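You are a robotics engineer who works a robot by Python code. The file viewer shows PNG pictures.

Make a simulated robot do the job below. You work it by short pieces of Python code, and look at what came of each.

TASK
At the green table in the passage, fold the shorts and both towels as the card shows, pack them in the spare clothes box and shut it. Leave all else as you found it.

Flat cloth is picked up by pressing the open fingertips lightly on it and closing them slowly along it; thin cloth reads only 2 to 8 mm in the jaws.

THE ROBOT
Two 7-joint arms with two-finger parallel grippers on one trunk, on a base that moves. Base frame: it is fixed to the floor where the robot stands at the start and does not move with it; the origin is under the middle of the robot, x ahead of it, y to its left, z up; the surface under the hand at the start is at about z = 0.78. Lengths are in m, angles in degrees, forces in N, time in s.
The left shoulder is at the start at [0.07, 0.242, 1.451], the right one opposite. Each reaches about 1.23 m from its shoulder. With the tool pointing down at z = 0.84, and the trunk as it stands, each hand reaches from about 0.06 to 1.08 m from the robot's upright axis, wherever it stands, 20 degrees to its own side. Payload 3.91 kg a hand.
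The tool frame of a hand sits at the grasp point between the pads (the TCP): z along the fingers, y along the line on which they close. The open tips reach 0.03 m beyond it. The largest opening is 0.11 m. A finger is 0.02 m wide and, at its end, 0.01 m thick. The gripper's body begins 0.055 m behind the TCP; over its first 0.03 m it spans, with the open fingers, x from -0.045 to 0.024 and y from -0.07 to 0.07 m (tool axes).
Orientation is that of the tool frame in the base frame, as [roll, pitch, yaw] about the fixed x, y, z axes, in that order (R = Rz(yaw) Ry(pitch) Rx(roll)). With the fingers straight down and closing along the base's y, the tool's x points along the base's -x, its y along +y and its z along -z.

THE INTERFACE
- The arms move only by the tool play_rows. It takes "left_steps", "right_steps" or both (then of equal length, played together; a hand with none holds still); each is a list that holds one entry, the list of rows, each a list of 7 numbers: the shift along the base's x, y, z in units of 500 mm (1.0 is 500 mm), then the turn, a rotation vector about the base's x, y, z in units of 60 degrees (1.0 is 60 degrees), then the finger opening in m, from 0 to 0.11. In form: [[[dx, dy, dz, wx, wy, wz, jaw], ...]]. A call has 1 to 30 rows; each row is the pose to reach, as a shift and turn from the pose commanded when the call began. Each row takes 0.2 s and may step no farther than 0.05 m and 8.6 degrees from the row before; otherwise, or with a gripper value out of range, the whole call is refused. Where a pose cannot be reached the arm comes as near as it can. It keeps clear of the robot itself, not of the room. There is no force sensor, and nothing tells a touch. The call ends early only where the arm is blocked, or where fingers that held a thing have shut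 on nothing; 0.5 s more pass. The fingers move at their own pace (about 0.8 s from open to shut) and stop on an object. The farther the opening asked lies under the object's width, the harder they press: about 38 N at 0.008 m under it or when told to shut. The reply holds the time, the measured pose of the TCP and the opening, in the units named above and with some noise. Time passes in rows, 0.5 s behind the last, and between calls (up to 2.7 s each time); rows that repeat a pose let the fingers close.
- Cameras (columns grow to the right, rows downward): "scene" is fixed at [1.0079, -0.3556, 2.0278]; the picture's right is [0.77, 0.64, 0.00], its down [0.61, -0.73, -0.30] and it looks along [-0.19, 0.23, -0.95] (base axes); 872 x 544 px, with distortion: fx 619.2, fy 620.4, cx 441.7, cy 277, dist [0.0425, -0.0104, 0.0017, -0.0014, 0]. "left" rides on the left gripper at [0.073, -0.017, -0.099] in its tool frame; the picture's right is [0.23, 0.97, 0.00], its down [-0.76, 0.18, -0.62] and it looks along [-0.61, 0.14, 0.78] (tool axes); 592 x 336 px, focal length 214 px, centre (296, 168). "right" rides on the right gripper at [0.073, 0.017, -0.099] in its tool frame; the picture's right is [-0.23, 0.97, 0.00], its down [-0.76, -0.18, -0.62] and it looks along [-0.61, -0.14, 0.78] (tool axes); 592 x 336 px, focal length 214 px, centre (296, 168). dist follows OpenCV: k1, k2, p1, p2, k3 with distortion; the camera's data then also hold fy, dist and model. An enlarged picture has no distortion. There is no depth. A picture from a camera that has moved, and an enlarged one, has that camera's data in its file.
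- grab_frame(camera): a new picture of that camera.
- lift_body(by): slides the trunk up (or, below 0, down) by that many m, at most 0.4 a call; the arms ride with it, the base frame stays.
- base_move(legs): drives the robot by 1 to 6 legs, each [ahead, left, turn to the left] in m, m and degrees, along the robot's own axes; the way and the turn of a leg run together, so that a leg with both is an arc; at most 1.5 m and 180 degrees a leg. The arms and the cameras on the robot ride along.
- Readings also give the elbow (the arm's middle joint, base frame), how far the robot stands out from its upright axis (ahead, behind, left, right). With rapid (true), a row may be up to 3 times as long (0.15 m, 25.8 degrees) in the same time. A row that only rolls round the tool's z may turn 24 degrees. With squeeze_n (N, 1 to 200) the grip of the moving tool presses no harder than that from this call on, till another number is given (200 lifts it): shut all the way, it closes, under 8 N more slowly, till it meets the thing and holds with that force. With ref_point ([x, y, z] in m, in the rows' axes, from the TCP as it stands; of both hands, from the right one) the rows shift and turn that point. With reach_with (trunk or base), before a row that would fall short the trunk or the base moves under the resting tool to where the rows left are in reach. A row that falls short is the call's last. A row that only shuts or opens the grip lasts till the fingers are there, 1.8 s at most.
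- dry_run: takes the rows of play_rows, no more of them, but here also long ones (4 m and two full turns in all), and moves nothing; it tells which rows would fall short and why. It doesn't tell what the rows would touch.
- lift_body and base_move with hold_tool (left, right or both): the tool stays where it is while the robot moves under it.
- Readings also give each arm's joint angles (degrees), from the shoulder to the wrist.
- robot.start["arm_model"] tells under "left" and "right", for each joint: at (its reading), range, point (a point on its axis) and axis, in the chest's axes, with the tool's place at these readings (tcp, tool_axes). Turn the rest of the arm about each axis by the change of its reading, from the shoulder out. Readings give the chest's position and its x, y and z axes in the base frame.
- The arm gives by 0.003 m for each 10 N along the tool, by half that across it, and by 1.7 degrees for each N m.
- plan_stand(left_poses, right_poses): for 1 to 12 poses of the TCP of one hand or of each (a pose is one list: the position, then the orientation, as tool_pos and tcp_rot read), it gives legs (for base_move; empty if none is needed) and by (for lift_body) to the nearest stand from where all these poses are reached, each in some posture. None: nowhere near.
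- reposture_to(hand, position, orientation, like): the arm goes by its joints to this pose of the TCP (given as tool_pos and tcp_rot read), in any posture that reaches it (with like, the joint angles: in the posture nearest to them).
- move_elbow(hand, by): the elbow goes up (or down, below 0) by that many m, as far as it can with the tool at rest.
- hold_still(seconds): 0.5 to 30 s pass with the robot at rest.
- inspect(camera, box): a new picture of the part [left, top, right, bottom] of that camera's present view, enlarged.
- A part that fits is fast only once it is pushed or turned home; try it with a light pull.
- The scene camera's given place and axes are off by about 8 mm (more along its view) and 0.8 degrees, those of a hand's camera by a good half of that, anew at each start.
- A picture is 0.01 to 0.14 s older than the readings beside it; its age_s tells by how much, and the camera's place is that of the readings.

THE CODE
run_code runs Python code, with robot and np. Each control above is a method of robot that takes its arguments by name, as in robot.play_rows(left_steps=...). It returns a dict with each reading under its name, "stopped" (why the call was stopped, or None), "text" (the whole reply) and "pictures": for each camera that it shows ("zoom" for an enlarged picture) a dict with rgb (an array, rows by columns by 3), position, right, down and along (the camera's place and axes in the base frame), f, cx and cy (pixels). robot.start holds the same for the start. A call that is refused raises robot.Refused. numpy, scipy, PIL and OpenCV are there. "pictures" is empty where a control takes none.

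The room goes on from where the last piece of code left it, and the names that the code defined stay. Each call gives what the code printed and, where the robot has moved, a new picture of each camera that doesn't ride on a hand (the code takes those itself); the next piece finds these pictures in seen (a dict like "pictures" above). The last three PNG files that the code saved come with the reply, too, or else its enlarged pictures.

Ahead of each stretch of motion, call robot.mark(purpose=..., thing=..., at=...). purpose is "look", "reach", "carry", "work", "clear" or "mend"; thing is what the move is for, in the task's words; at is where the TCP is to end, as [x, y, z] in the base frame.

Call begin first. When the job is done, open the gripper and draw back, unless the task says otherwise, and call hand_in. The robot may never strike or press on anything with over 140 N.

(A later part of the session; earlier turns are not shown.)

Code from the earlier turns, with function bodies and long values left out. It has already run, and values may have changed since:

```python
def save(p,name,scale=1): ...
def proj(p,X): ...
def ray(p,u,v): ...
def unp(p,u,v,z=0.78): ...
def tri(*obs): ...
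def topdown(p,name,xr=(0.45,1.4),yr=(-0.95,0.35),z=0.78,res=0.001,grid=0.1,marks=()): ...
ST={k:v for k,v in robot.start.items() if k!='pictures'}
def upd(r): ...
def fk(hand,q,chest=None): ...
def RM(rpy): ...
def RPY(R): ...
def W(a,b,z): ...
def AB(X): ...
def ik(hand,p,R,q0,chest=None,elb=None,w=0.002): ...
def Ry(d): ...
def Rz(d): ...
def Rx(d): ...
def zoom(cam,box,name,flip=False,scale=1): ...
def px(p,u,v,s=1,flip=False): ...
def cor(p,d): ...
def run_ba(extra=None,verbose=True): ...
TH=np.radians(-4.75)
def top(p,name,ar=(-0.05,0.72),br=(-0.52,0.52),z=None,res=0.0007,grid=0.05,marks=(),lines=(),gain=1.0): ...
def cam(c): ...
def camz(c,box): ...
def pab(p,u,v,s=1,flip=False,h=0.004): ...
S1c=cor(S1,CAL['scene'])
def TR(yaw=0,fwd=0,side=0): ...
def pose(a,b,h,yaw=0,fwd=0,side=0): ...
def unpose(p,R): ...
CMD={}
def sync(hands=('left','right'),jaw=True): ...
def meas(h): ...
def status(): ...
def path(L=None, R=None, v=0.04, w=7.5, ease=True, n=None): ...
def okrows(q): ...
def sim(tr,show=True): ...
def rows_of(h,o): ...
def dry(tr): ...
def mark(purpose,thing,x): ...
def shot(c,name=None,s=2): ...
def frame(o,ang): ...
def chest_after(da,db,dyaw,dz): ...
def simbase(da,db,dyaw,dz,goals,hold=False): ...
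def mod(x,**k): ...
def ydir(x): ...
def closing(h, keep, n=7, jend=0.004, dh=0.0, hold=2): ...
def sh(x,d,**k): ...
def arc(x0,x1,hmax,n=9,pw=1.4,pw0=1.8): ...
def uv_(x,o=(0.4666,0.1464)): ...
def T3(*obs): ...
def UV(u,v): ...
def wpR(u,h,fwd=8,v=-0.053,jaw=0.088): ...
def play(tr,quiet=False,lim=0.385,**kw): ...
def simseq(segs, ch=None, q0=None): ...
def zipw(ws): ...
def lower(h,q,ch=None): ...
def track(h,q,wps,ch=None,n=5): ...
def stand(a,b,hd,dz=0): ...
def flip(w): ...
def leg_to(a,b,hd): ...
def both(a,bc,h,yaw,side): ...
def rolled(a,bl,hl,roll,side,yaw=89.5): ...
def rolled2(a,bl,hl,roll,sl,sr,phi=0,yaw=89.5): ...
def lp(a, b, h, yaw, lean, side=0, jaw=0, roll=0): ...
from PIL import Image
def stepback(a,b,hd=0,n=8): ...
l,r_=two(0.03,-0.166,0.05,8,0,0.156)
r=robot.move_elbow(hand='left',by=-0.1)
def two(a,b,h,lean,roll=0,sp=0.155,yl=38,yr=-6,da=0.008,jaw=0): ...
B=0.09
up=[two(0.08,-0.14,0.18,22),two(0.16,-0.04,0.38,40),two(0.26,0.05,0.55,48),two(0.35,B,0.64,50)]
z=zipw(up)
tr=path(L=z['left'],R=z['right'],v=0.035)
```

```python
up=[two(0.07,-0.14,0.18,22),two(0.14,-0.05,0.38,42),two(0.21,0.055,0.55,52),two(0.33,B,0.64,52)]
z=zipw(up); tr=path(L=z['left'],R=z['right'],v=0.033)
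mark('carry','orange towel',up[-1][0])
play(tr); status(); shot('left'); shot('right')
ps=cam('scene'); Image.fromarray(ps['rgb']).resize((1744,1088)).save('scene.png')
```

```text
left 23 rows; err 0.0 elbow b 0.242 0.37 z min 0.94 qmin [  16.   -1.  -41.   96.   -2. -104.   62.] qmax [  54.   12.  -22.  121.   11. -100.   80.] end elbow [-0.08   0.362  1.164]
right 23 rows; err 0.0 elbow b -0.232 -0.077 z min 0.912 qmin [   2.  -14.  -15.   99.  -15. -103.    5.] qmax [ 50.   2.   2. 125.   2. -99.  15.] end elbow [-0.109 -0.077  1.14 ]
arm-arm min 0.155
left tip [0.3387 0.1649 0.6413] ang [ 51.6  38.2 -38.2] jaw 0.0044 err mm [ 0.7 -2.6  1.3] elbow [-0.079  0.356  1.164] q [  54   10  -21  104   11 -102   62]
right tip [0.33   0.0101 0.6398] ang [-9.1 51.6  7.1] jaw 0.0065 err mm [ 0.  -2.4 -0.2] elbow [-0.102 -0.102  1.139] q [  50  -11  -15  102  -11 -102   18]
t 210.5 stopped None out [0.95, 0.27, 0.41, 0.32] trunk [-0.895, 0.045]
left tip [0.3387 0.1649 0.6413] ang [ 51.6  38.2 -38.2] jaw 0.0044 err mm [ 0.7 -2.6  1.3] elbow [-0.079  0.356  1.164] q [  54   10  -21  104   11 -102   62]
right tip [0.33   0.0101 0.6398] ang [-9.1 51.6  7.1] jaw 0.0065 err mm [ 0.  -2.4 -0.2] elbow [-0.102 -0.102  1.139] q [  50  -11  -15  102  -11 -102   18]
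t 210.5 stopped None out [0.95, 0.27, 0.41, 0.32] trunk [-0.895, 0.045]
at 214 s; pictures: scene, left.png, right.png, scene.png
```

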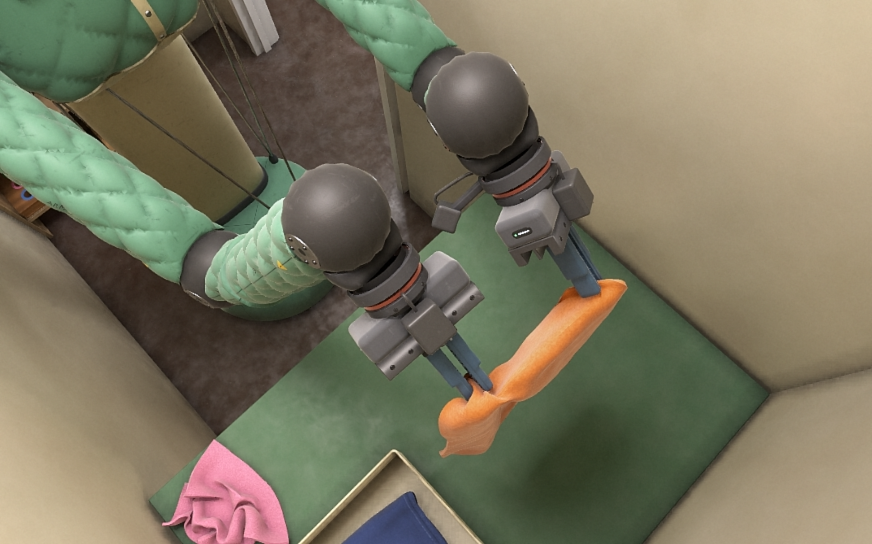

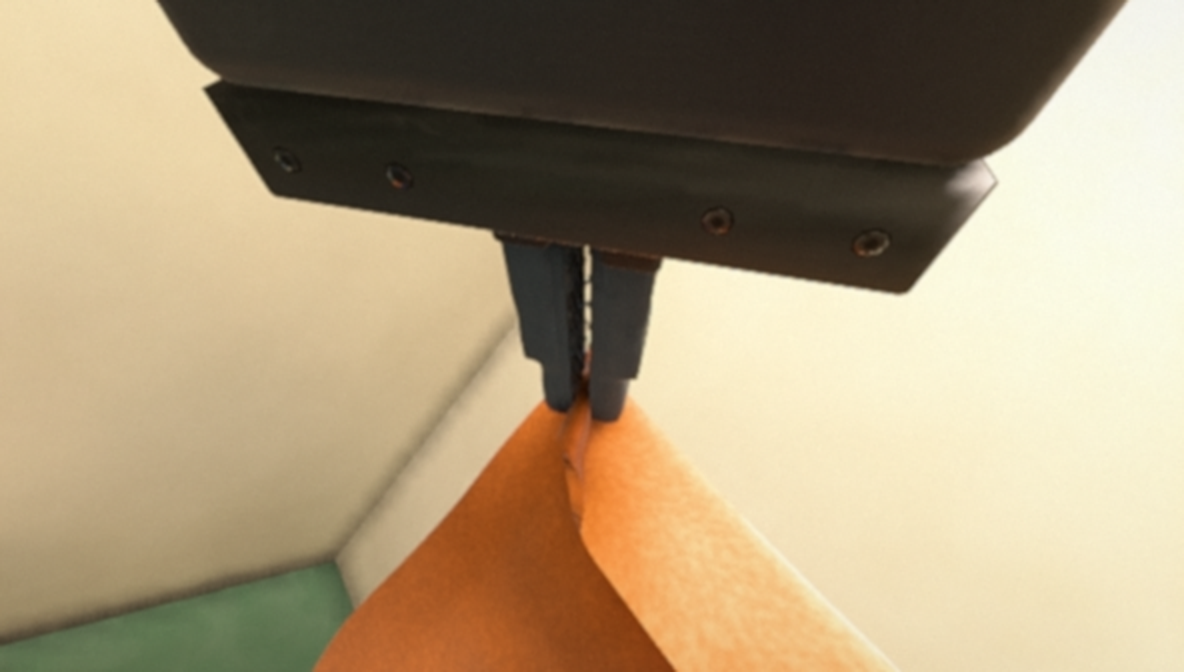

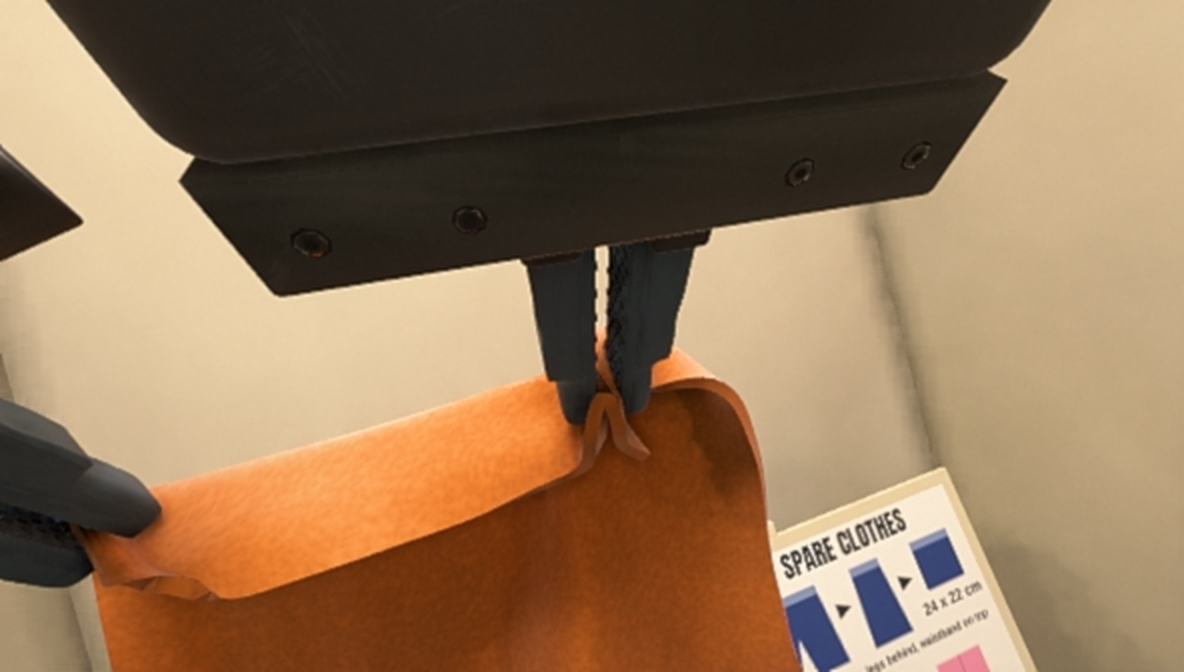

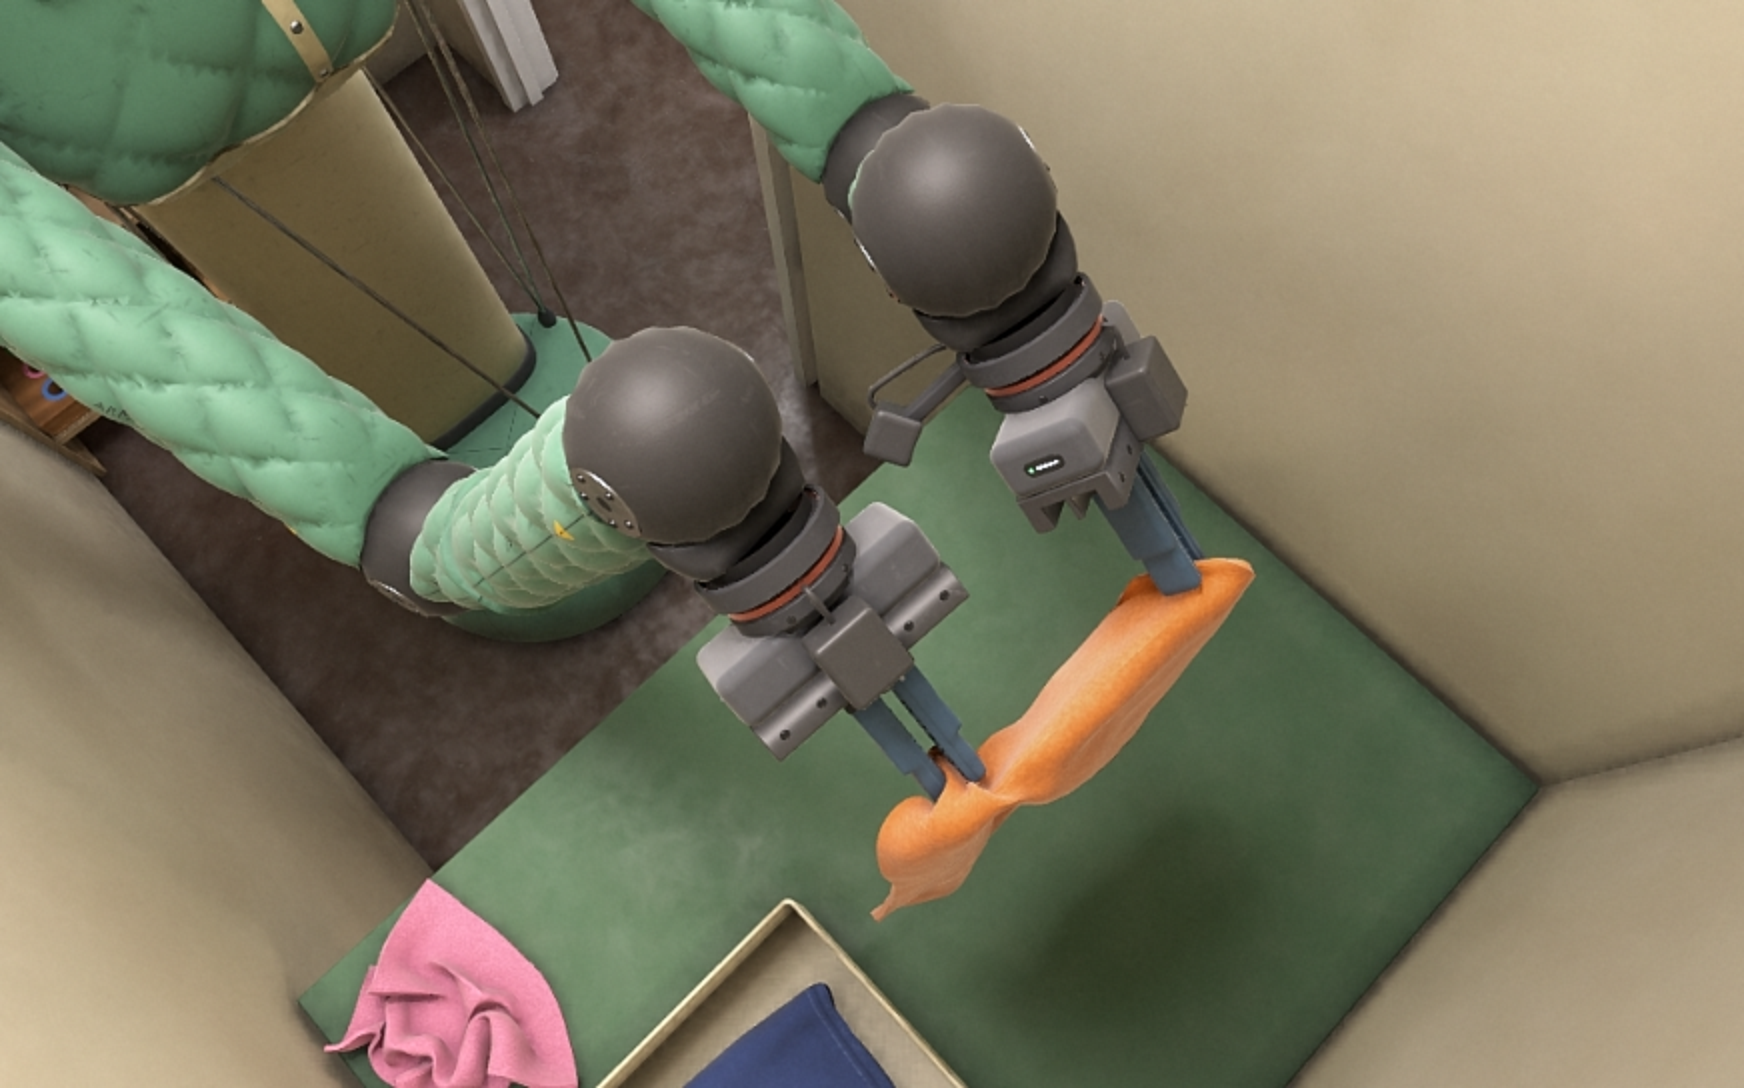

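```python
dn=[two(0.36,B,0.57,50),two(0.33,B,0.50,48),two(0.27,B,0.43,46),two(0.19,B,0.35,44)]
z=zipw(dn); tr=path(L=z['left'],R=z['right'],v=0.028); res=sim(tr)
if max(x[3][3][1] for x in res['left'])>0.38:
    r=robot.move_elbow(hand='left',by=-0.1); upd(r); status()
mark('work','orange towel',dn[-1][0])
play(tr); shot('left'); shot('right')
ps=cam('scene'); top(ps,'top.png',(-0.1,0.72),(-0.3,0.52))
```

```text
left 14 rows; err 0.0 elbow b 0.36 0.409 z min 0.986 qmin [ 25.  10. -25.  99.   5. -99.  61.] qmax [ 54.  16. -22. 118.  10. -94.  67.] end elbow [-0.273  0.409  0.986]
right 14 rows; err 0.0 elbow b -0.132 -0.099 z min 0.958 qmin [  20.  -11.  -21.   96.  -14. -100.   18.] qmax [ 50.  -7. -14. 115. -10. -94.  22.] end elbow [-0.31  -0.132  0.958]
arm-arm min 0.155
left tip [0.3388 0.1657 0.6409] ang [ 51.5  38.1 -38.1] jaw 0.0044 err mm [ 0.8 -1.8  0.9] elbow [-0.089  0.273  1.139] q [  51    1  -12  104    1 -102   51]
right tip [0.3301 0.0107 0.6398] ang [-9.1 51.6  7. ] jaw 0.0065 err mm [ 0.1 -1.8 -0.2] elbow [-0.102 -0.102  1.14 ] q [  50  -11  -15  101  -11 -102   18]
t 216.9 stopped None out [0.95, 0.27, 0.32, 0.32] trunk [-0.895, 0.045]
left 14 rows; err 0.0 elbow b 0.277 0.308 z min 0.955 qmin [  21.    1.  -16.   99.   -3. -100.   51.] qmax [ 51.   5. -13. 118.   0. -94.  54.] end elbow [-0.302  0.308  0.955]
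right 14 rows; err 0.0 elbow b -0.132 -0.1 z min 0.958 qmin [  20.  -11.  -21.   96.  -14. -100.   18.] qmax [ 50.  -7. -14. 115. -10. -94.  22.] end elbow [-0.311 -0.132  0.958]
arm-arm min 0.155
left tip [0.1972 0.1658 0.3527] ang [ 47.4  33.2 -31. ] jaw 0.0044 err mm [-0.8 -1.7  2.7] elbow [-0.309  0.302  0.957] q [ 21   4 -16 118  -2 -94  54]
right tip [0.1887 0.0113 0.3517] ang [-7.8 43.6  5.3] jaw 0.0065 err mm [-1.3 -1.2  1.7] elbow [-0.316 -0.134  0.959] q [ 20  -7 -21 115 -15 -94  21]
t 221.8 stopped None out [0.81, 0.27, 0.35, 0.32] trunk [-0.895, 0.045]
at 224 s; pictures: scene, left.png, right.png, top.png
```

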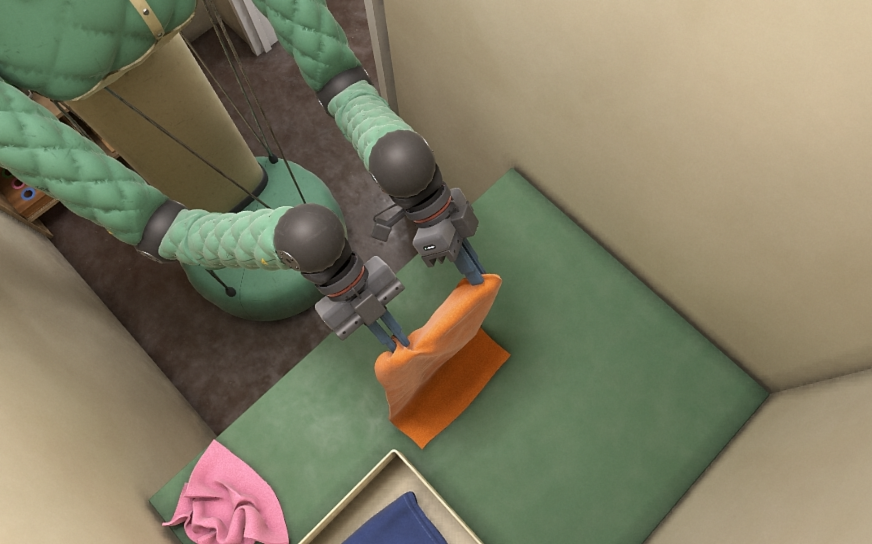

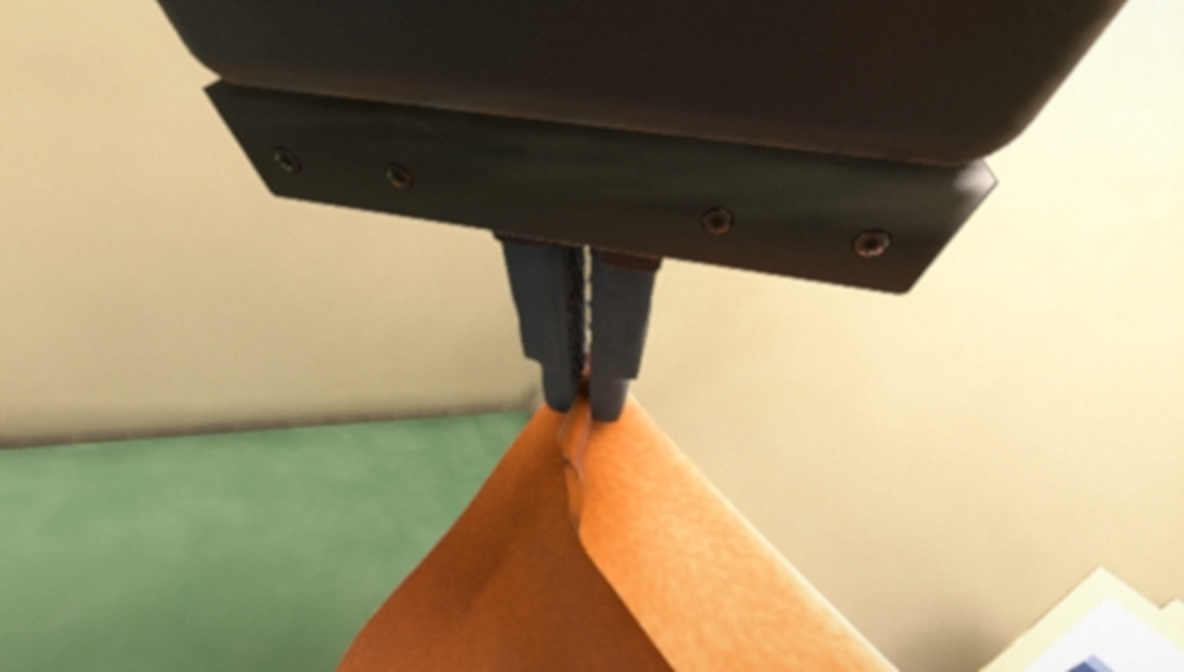

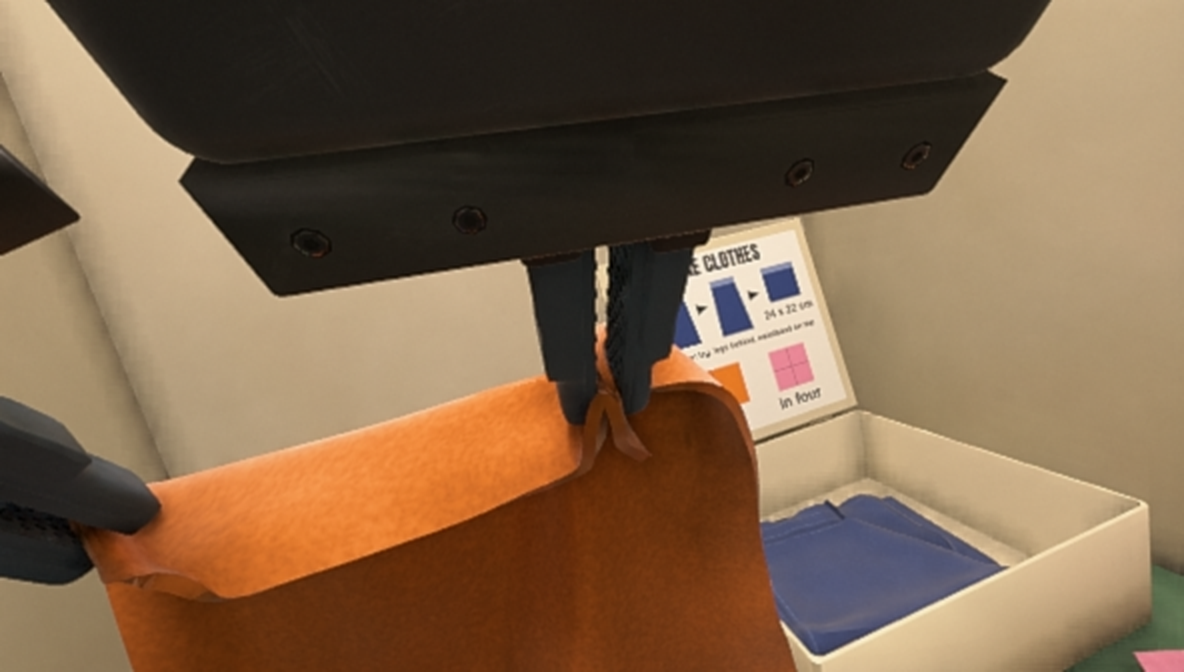

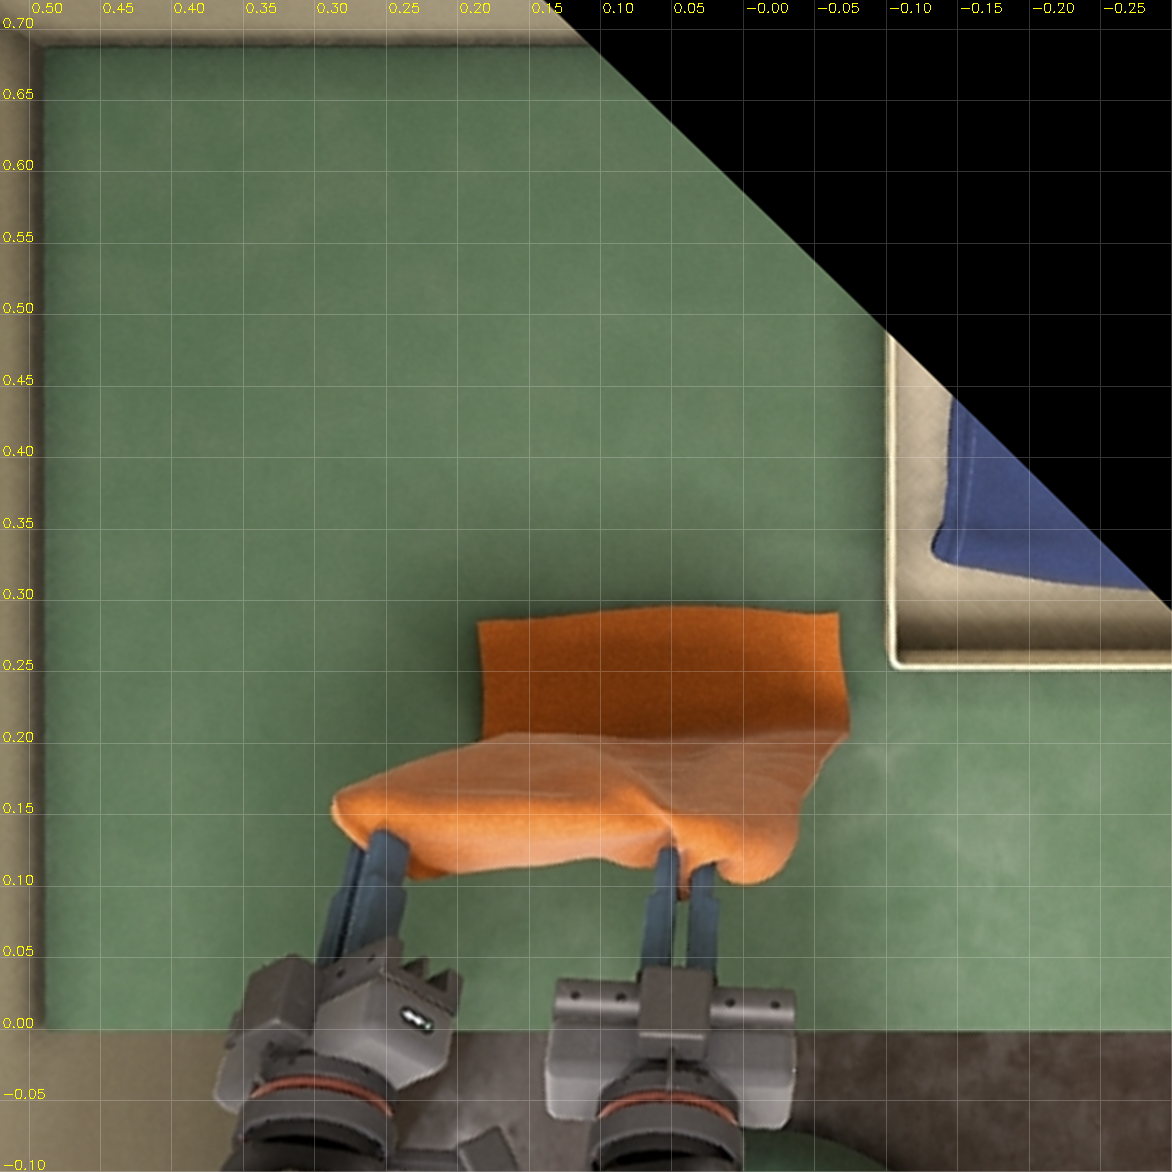

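```python
dn=[two(0.10,B+0.002,0.29,42),two(0.0,B+0.005,0.255,42)]
z=zipw(dn); tr=path(L=z['left'],R=z['right'],v=0.028)
mark('work','orange towel',dn[-1][0])
play(tr); shot('left'); shot('right')
ps=cam('scene'); top(ps,'top.png',(-0.2,0.5),(-0.3,0.42))
```

```text
left 9 rows; err 0.0 elbow b 0.306 0.341 z min 0.911 qmin [ -2.   4. -19. 118.  -8. -94.  54.] qmax [ 20.   8. -16. 134.  -3. -90.  57.] end elbow [-0.513  0.341  0.911]
right 9 rows; err 0.0 elbow b -0.168 -0.132 z min 0.91 qmin [ -2.  -7. -29. 115. -21. -93.  22.] qmax [ 19.  -3. -21. 130. -14. -90.  26.] end elbow [-0.513 -0.168  0.91 ]
arm-arm min 0.155
left tip [0.0077 0.1713 0.257 ] ang [ 46.4  31.7 -29.1] jaw 0.0044 err mm [-0.3 -1.2  2. ] elbow [-0.517  0.336  0.912] q [ -2   8 -19 135  -7 -90  57]
right tip [-0.0007  0.0169  0.2562] ang [-7.5 41.5  4.9] jaw 0.0065 err mm [-0.7 -0.6  1.2] elbow [-0.513 -0.171  0.91 ] q [ -1  -2 -30 130 -22 -91  26]
t 226.1 stopped None out [0.62, 0.27, 0.39, 0.32] trunk [-0.895, 0.045]
at 227 s; pictures: scene, left.png, right.png, top.png
```

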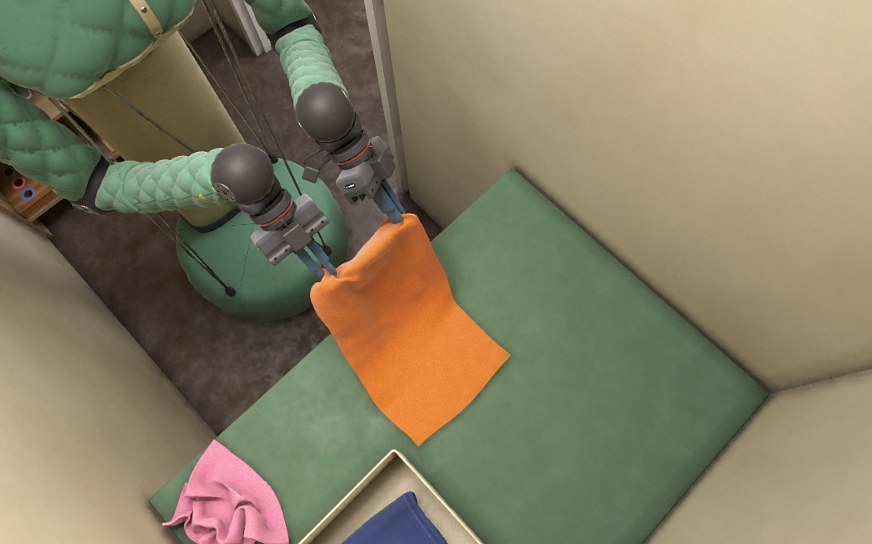

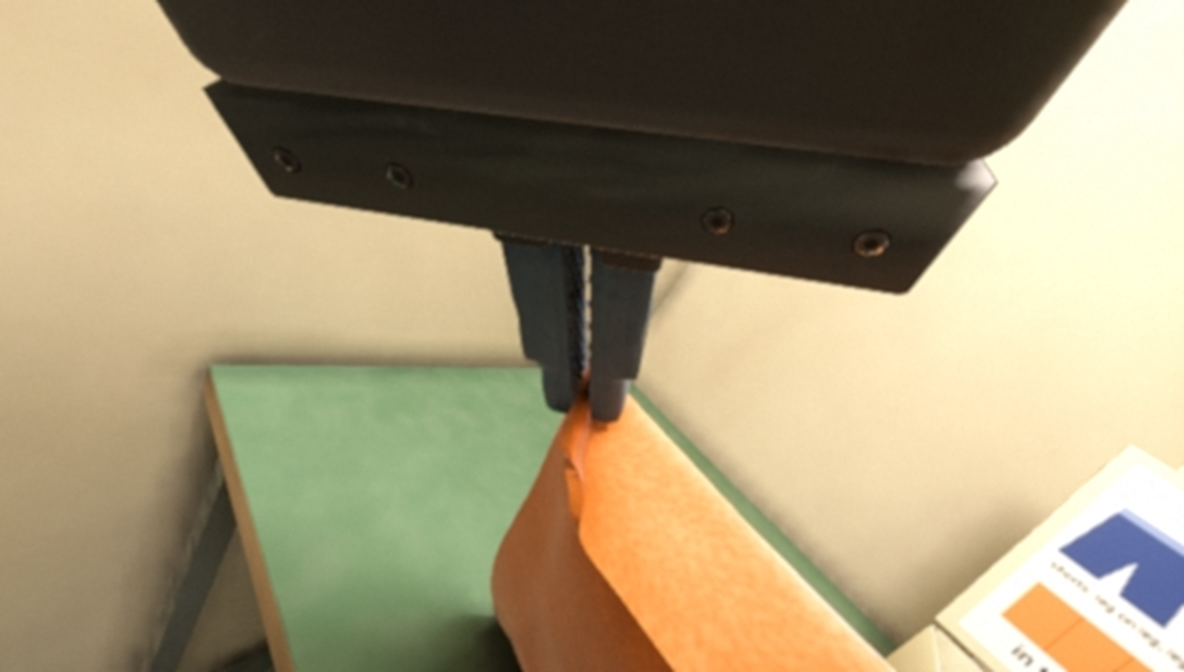

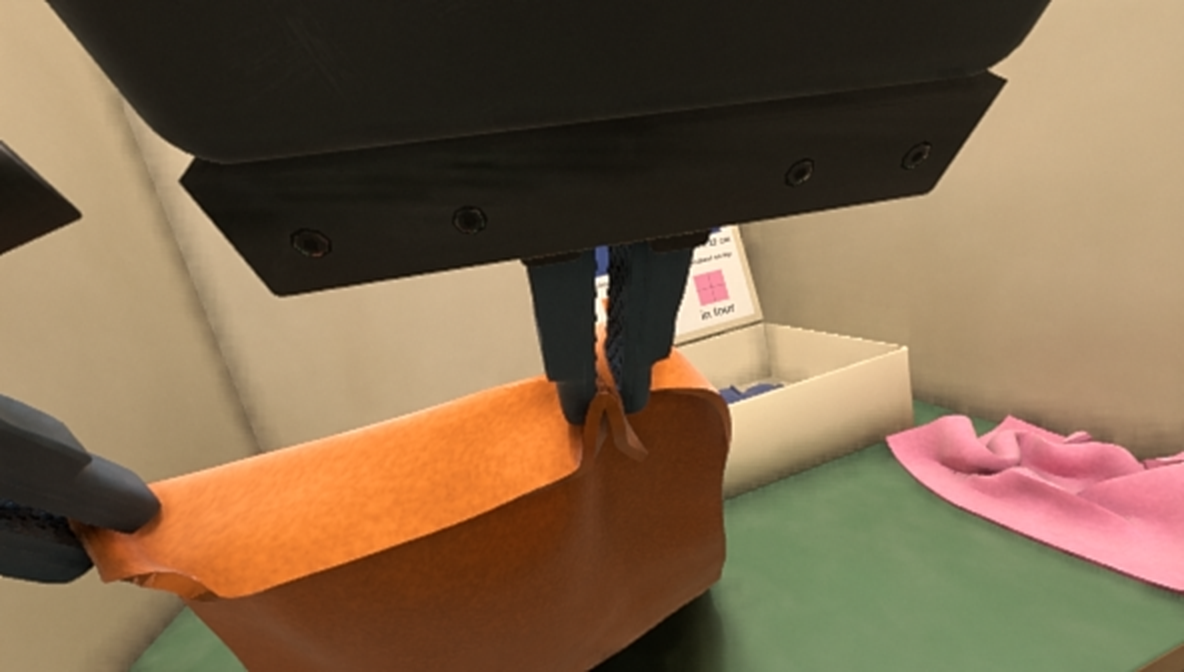

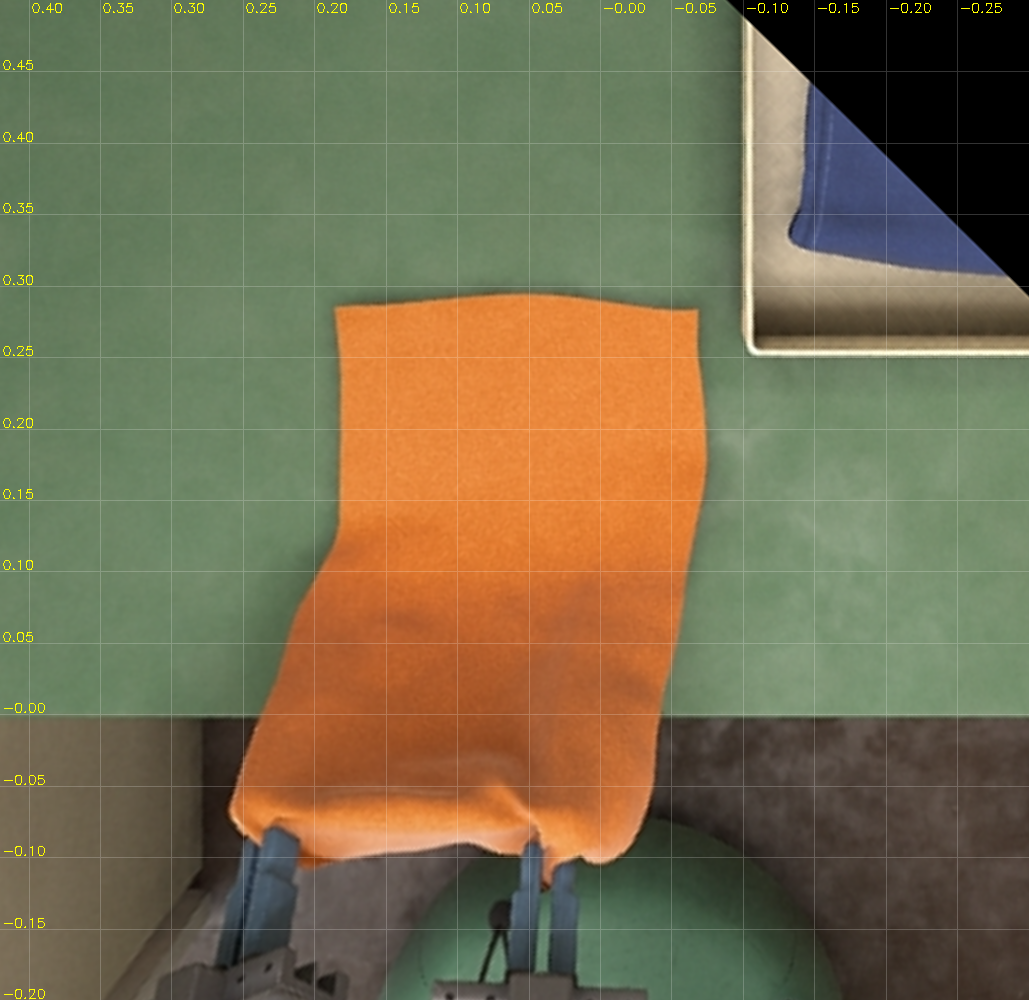

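```python
B2=B+0.006
dn=[two(-0.012,B2,0.18,28),two(0.005,B2,0.11,13),two(0.04,B2,0.06,1),two(0.058,B2,0.04,-4)]
z=zipw(dn); tr=path(L=z['left'],R=z['right'],v=0.028); res=sim(tr)
print([round(x[0][5]) for x in res['left']],[round(x[0][5]) for x in res['right']])
```

```text
left 10 rows; err 0.0 elbow b 0.291 0.338 z min 0.91 qmin [  -2.    2.  -19.   97.   -7. -111.   53.] qmax [ 11.   8. -13. 133.   6. -91.  57.] end elbow [-0.392  0.291  0.926]
right 10 rows; err 0.0 elbow b -0.167 -0.113 z min 0.911 qmin [  -2.   -9.  -28.   94.  -20. -110.   21.] qmax [ 11.  -3. -15. 129.  -5. -92.  26.] end elbow [-0.398 -0.113  0.935]
arm-arm min 0.155
[-91, -94, -96, -99, -102, -105, -107, -109, -110, -111] [-92, -94, -96, -99, -102, -104, -106, -108, -109, -110]
at 227 s; pictures: none, as the robot has not moved
```

```python
top(ps,'floor.png',(-1.8,0.1),(-1.0,1.0),0.0,res=0.0018,grid=0.1)
top(S1c if isinstance(S1c,dict) and 'rgb' in S1c else ps,'floor0.png',(-1.8,0.1),(-1.0,1.0),0.0,res=0.0018,grid=0.1)
for ab in ((-0.605,0.03),(-0.68,0.03),(-0.75,0.03),(-0.82,0.03)):
  ch,q=stepback(*ab)
  for ln in (-5,-15,-25):
    dn=[two(-0.012,B2,0.18,28),two(0.005,B2,0.11,10),two(0.04,B2,0.06,ln/2),two(0.058,B2,0.04,ln)]
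    print(ab,ln,[track(h,q[h],zipw(dn)[h],ch)[1] for h in q])
```

```text
(-0.605, 0.03) -5 ['eb[0.29 0.34] q2min 2 q4[96 133] q6min -113 q7[53 57] err 0.000', 'eb[-0.17 -0.11] q2min -9 q4[93 128] q6min -112 q7[21 26] err 0.000']
(-0.605, 0.03) -15 ['eb[0.30 0.39] q2min 3 q4[91 133] q6min -115 q7[54 68] err 0.000', 'eb[-0.17 0.00] q2min -23 q4[87 128] q6min -115 q7[6 26] err 0.002']
(-0.605, 0.03) -25 ['eb[0.30 0.44] q2min 3 q4[84 133] q6min -115 q7[54 77] err 0.000', 'eb[-0.17 0.00] q2min -23 q4[81 128] q6min -115 q7[6 26] err 0.027']
(-0.68, 0.03) -5 ['eb[0.28 0.33] q2min 2 q4[86 125] q6min -110 q7[52 56] err 0.000', 'eb[-0.16 -0.11] q2min -10 q4[83 121] q6min -109 q7[21 25] err 0.000']
(-0.68, 0.03) -15 ['eb[0.28 0.33] q2min 1 q4[79 125] q6min -115 q7[52 58] err 0.000', 'eb[-0.16 -0.08] q2min -13 q4[76 121] q6min -115 q7[18 25] err 0.000']
(-0.68, 0.03) -25 ['eb[0.29 0.39] q2min 2 q4[72 125] q6min -115 q7[53 69] err 0.000', 'eb[-0.16 -0.00] q2min -23 q4[68 121] q6min -115 q7[7 25] err 0.015']
(-0.75, 0.03) -5 ['eb[0.28 0.32] q2min 1 q4[75 116] q6min -107 q7[50 55] err 0.000', 'eb[-0.15 -0.11] q2min -10 q4[71 113] q6min -106 q7[21 25] err 0.000']
(-0.75, 0.03) -15 ['eb[0.27 0.32] q2min -0 q4[67 116] q6min -112 q7[50 55] err 0.000', 'eb[-0.15 -0.10] q2min -11 q4[63 113] q6min -111 q7[20 25] err 0.000']
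(-0.75, 0.03) -25 ['eb[0.27 0.32] q2min -0 q4[58 116] q6min -115 q7[50 58] err 0.000', 'eb[-0.15 -0.10] q2min -11 q4[54 113] q6min -115 q7[20 25] err 0.000']
(-0.82, 0.03) -5 ['eb[0.27 0.31] q2min -0 q4[61 108] q6min -102 q7[49 54] err 0.000', 'eb[-0.14 -0.11] q2min -10 q4[57 104] q6min -101 q7[20 24] err 0.000']
(-0.82, 0.03) -15 ['eb[0.26 0.31] q2min -1 q4[51 108] q6min -106 q7[48 54] err 0.000', 'eb[-0.14 -0.10] q2min -11 q4[46 104] q6min -104 q7[20 24] err 0.000']
(-0.82, 0.03) -25 ['eb[0.25 0.31] q2min -3 q4[37 108] q6min -110 q7[47 54] err 0.000', 'eb[-0.14 -0.09] q2min -12 q4[31 104] q6min -107 q7[20 24] err 0.000']
at 227 s; pictures: floor.png, floor0.png
```

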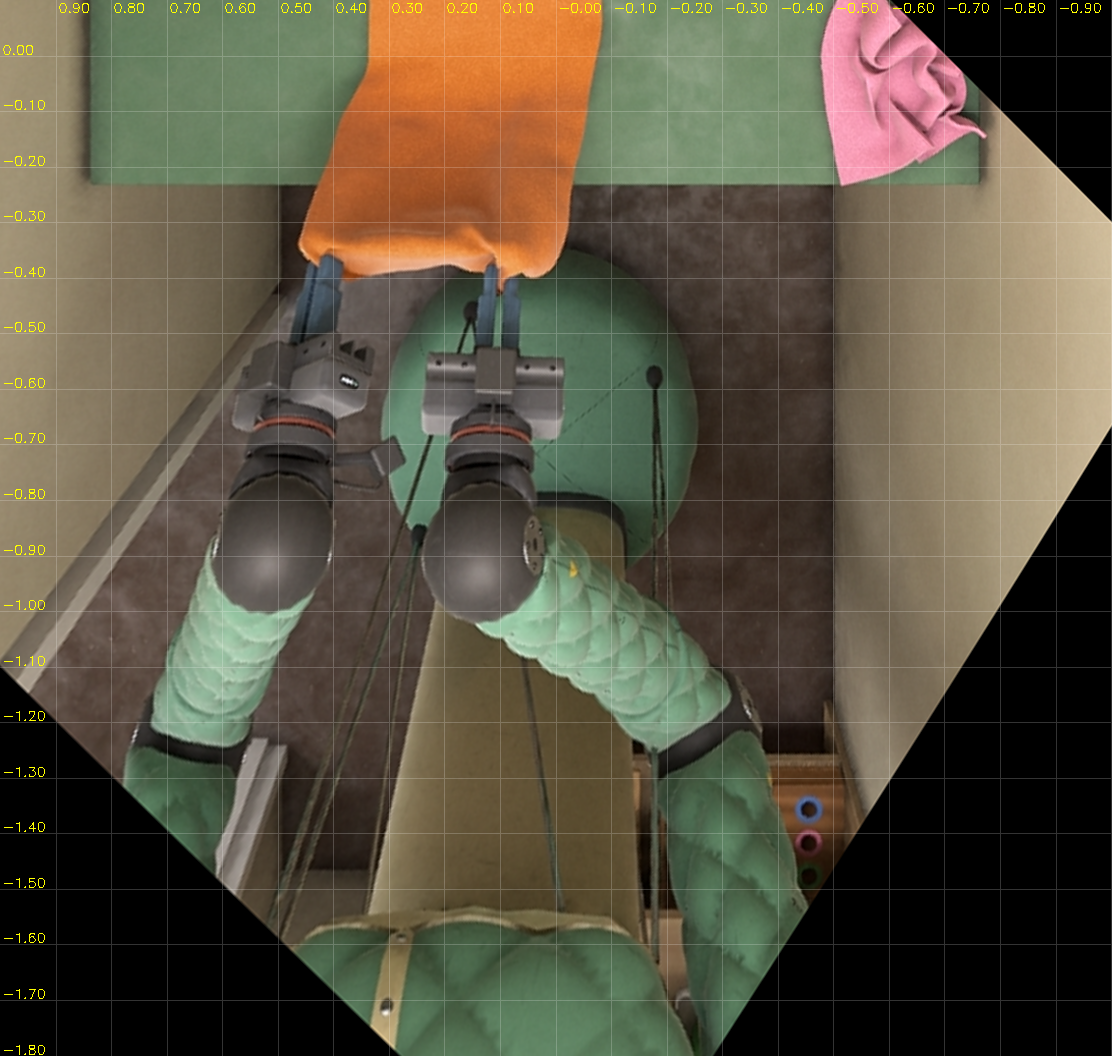

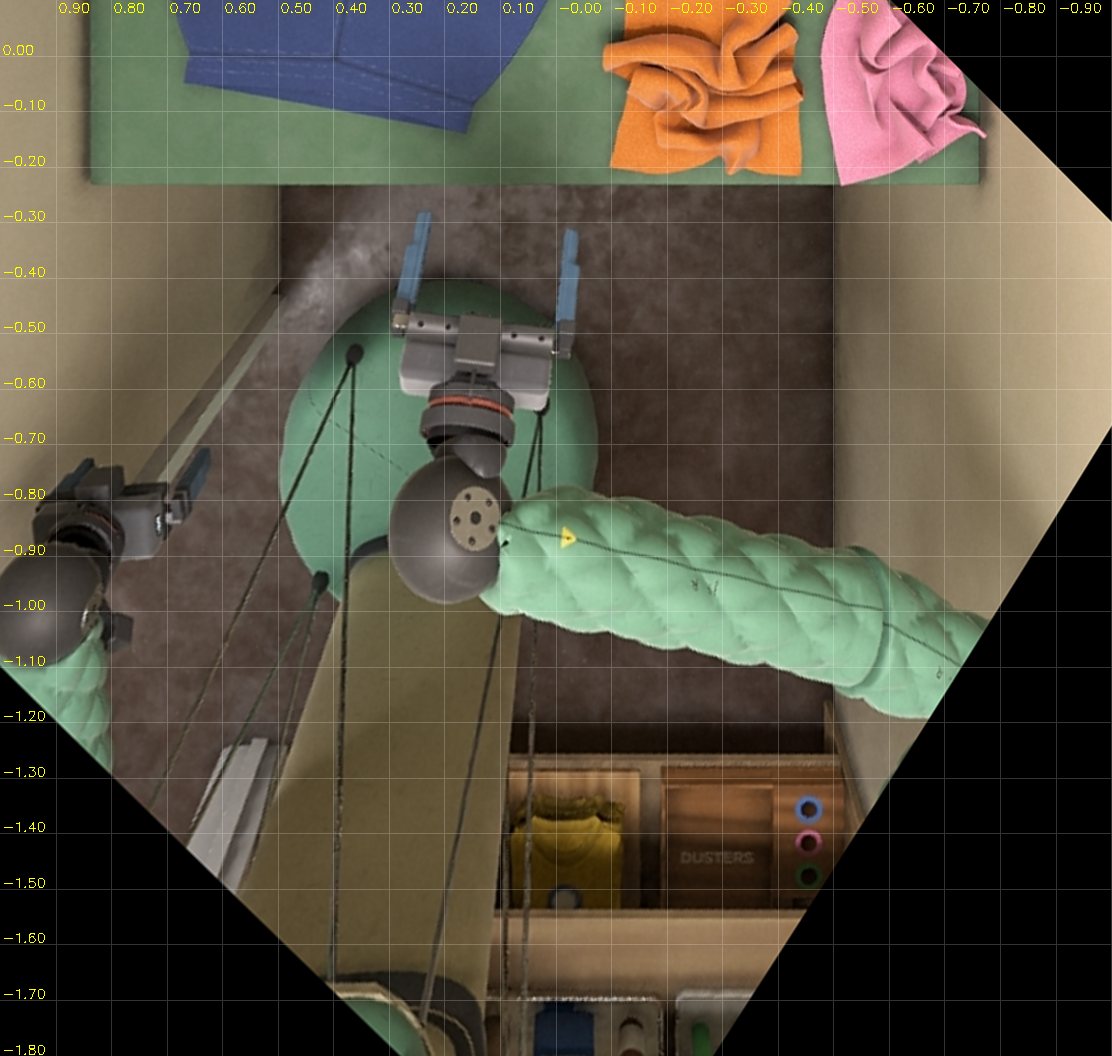

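```python
dn=[two(-0.012,B2,0.18,28),two(0.005,B2,0.11,14),two(0.036,B2,0.062,5),two(0.054,B2,0.042,2)]
z=zipw(dn); tr=path(L=z['left'],R=z['right'],v=0.026)
mark('work','orange towel',dn[-1][0])
play(tr); shot('left'); shot('right')
ps=cam('scene'); top(ps,'top.png',(-0.2,0.4),(-0.25,0.35),res=0.0005)
```

```text
left 10 rows; err 0.0 elbow b 0.297 0.338 z min 0.91 qmin [  -2.    3.  -19.  100.   -7. -106.   53.] qmax [  9.   8. -14. 133.   5. -91.  57.] end elbow [-0.415  0.297  0.921]
right 10 rows; err 0.0 elbow b -0.167 -0.121 z min 0.911 qmin [  -2.   -8.  -28.   97.  -20. -105.   22.] qmax [  8.  -3. -17. 129.  -6. -92.  26.] end elbow [-0.421 -0.121  0.928]
arm-arm min 0.155
left tip [0.063  0.1713 0.043 ] ang [37.8  1.6 -1.4] jaw 0.0044 err mm [ 1.  -2.2  1. ] elbow [-0.42   0.294  0.92 ] q [   8    3  -14  102    5 -107   53]
right tip [0.0543 0.0167 0.0423] ang [-5.8  1.8 -0. ] jaw 0.0065 err mm [ 0.3 -1.8  0.3] elbow [-0.417 -0.145  0.924] q [   9   -6  -20   98   -4 -106   25]
t 230.3 stopped None out [0.72, 0.27, 0.34, 0.32] trunk [-0.895, 0.045]
at 230 s; pictures: scene, left.png, right.png, top.png
```

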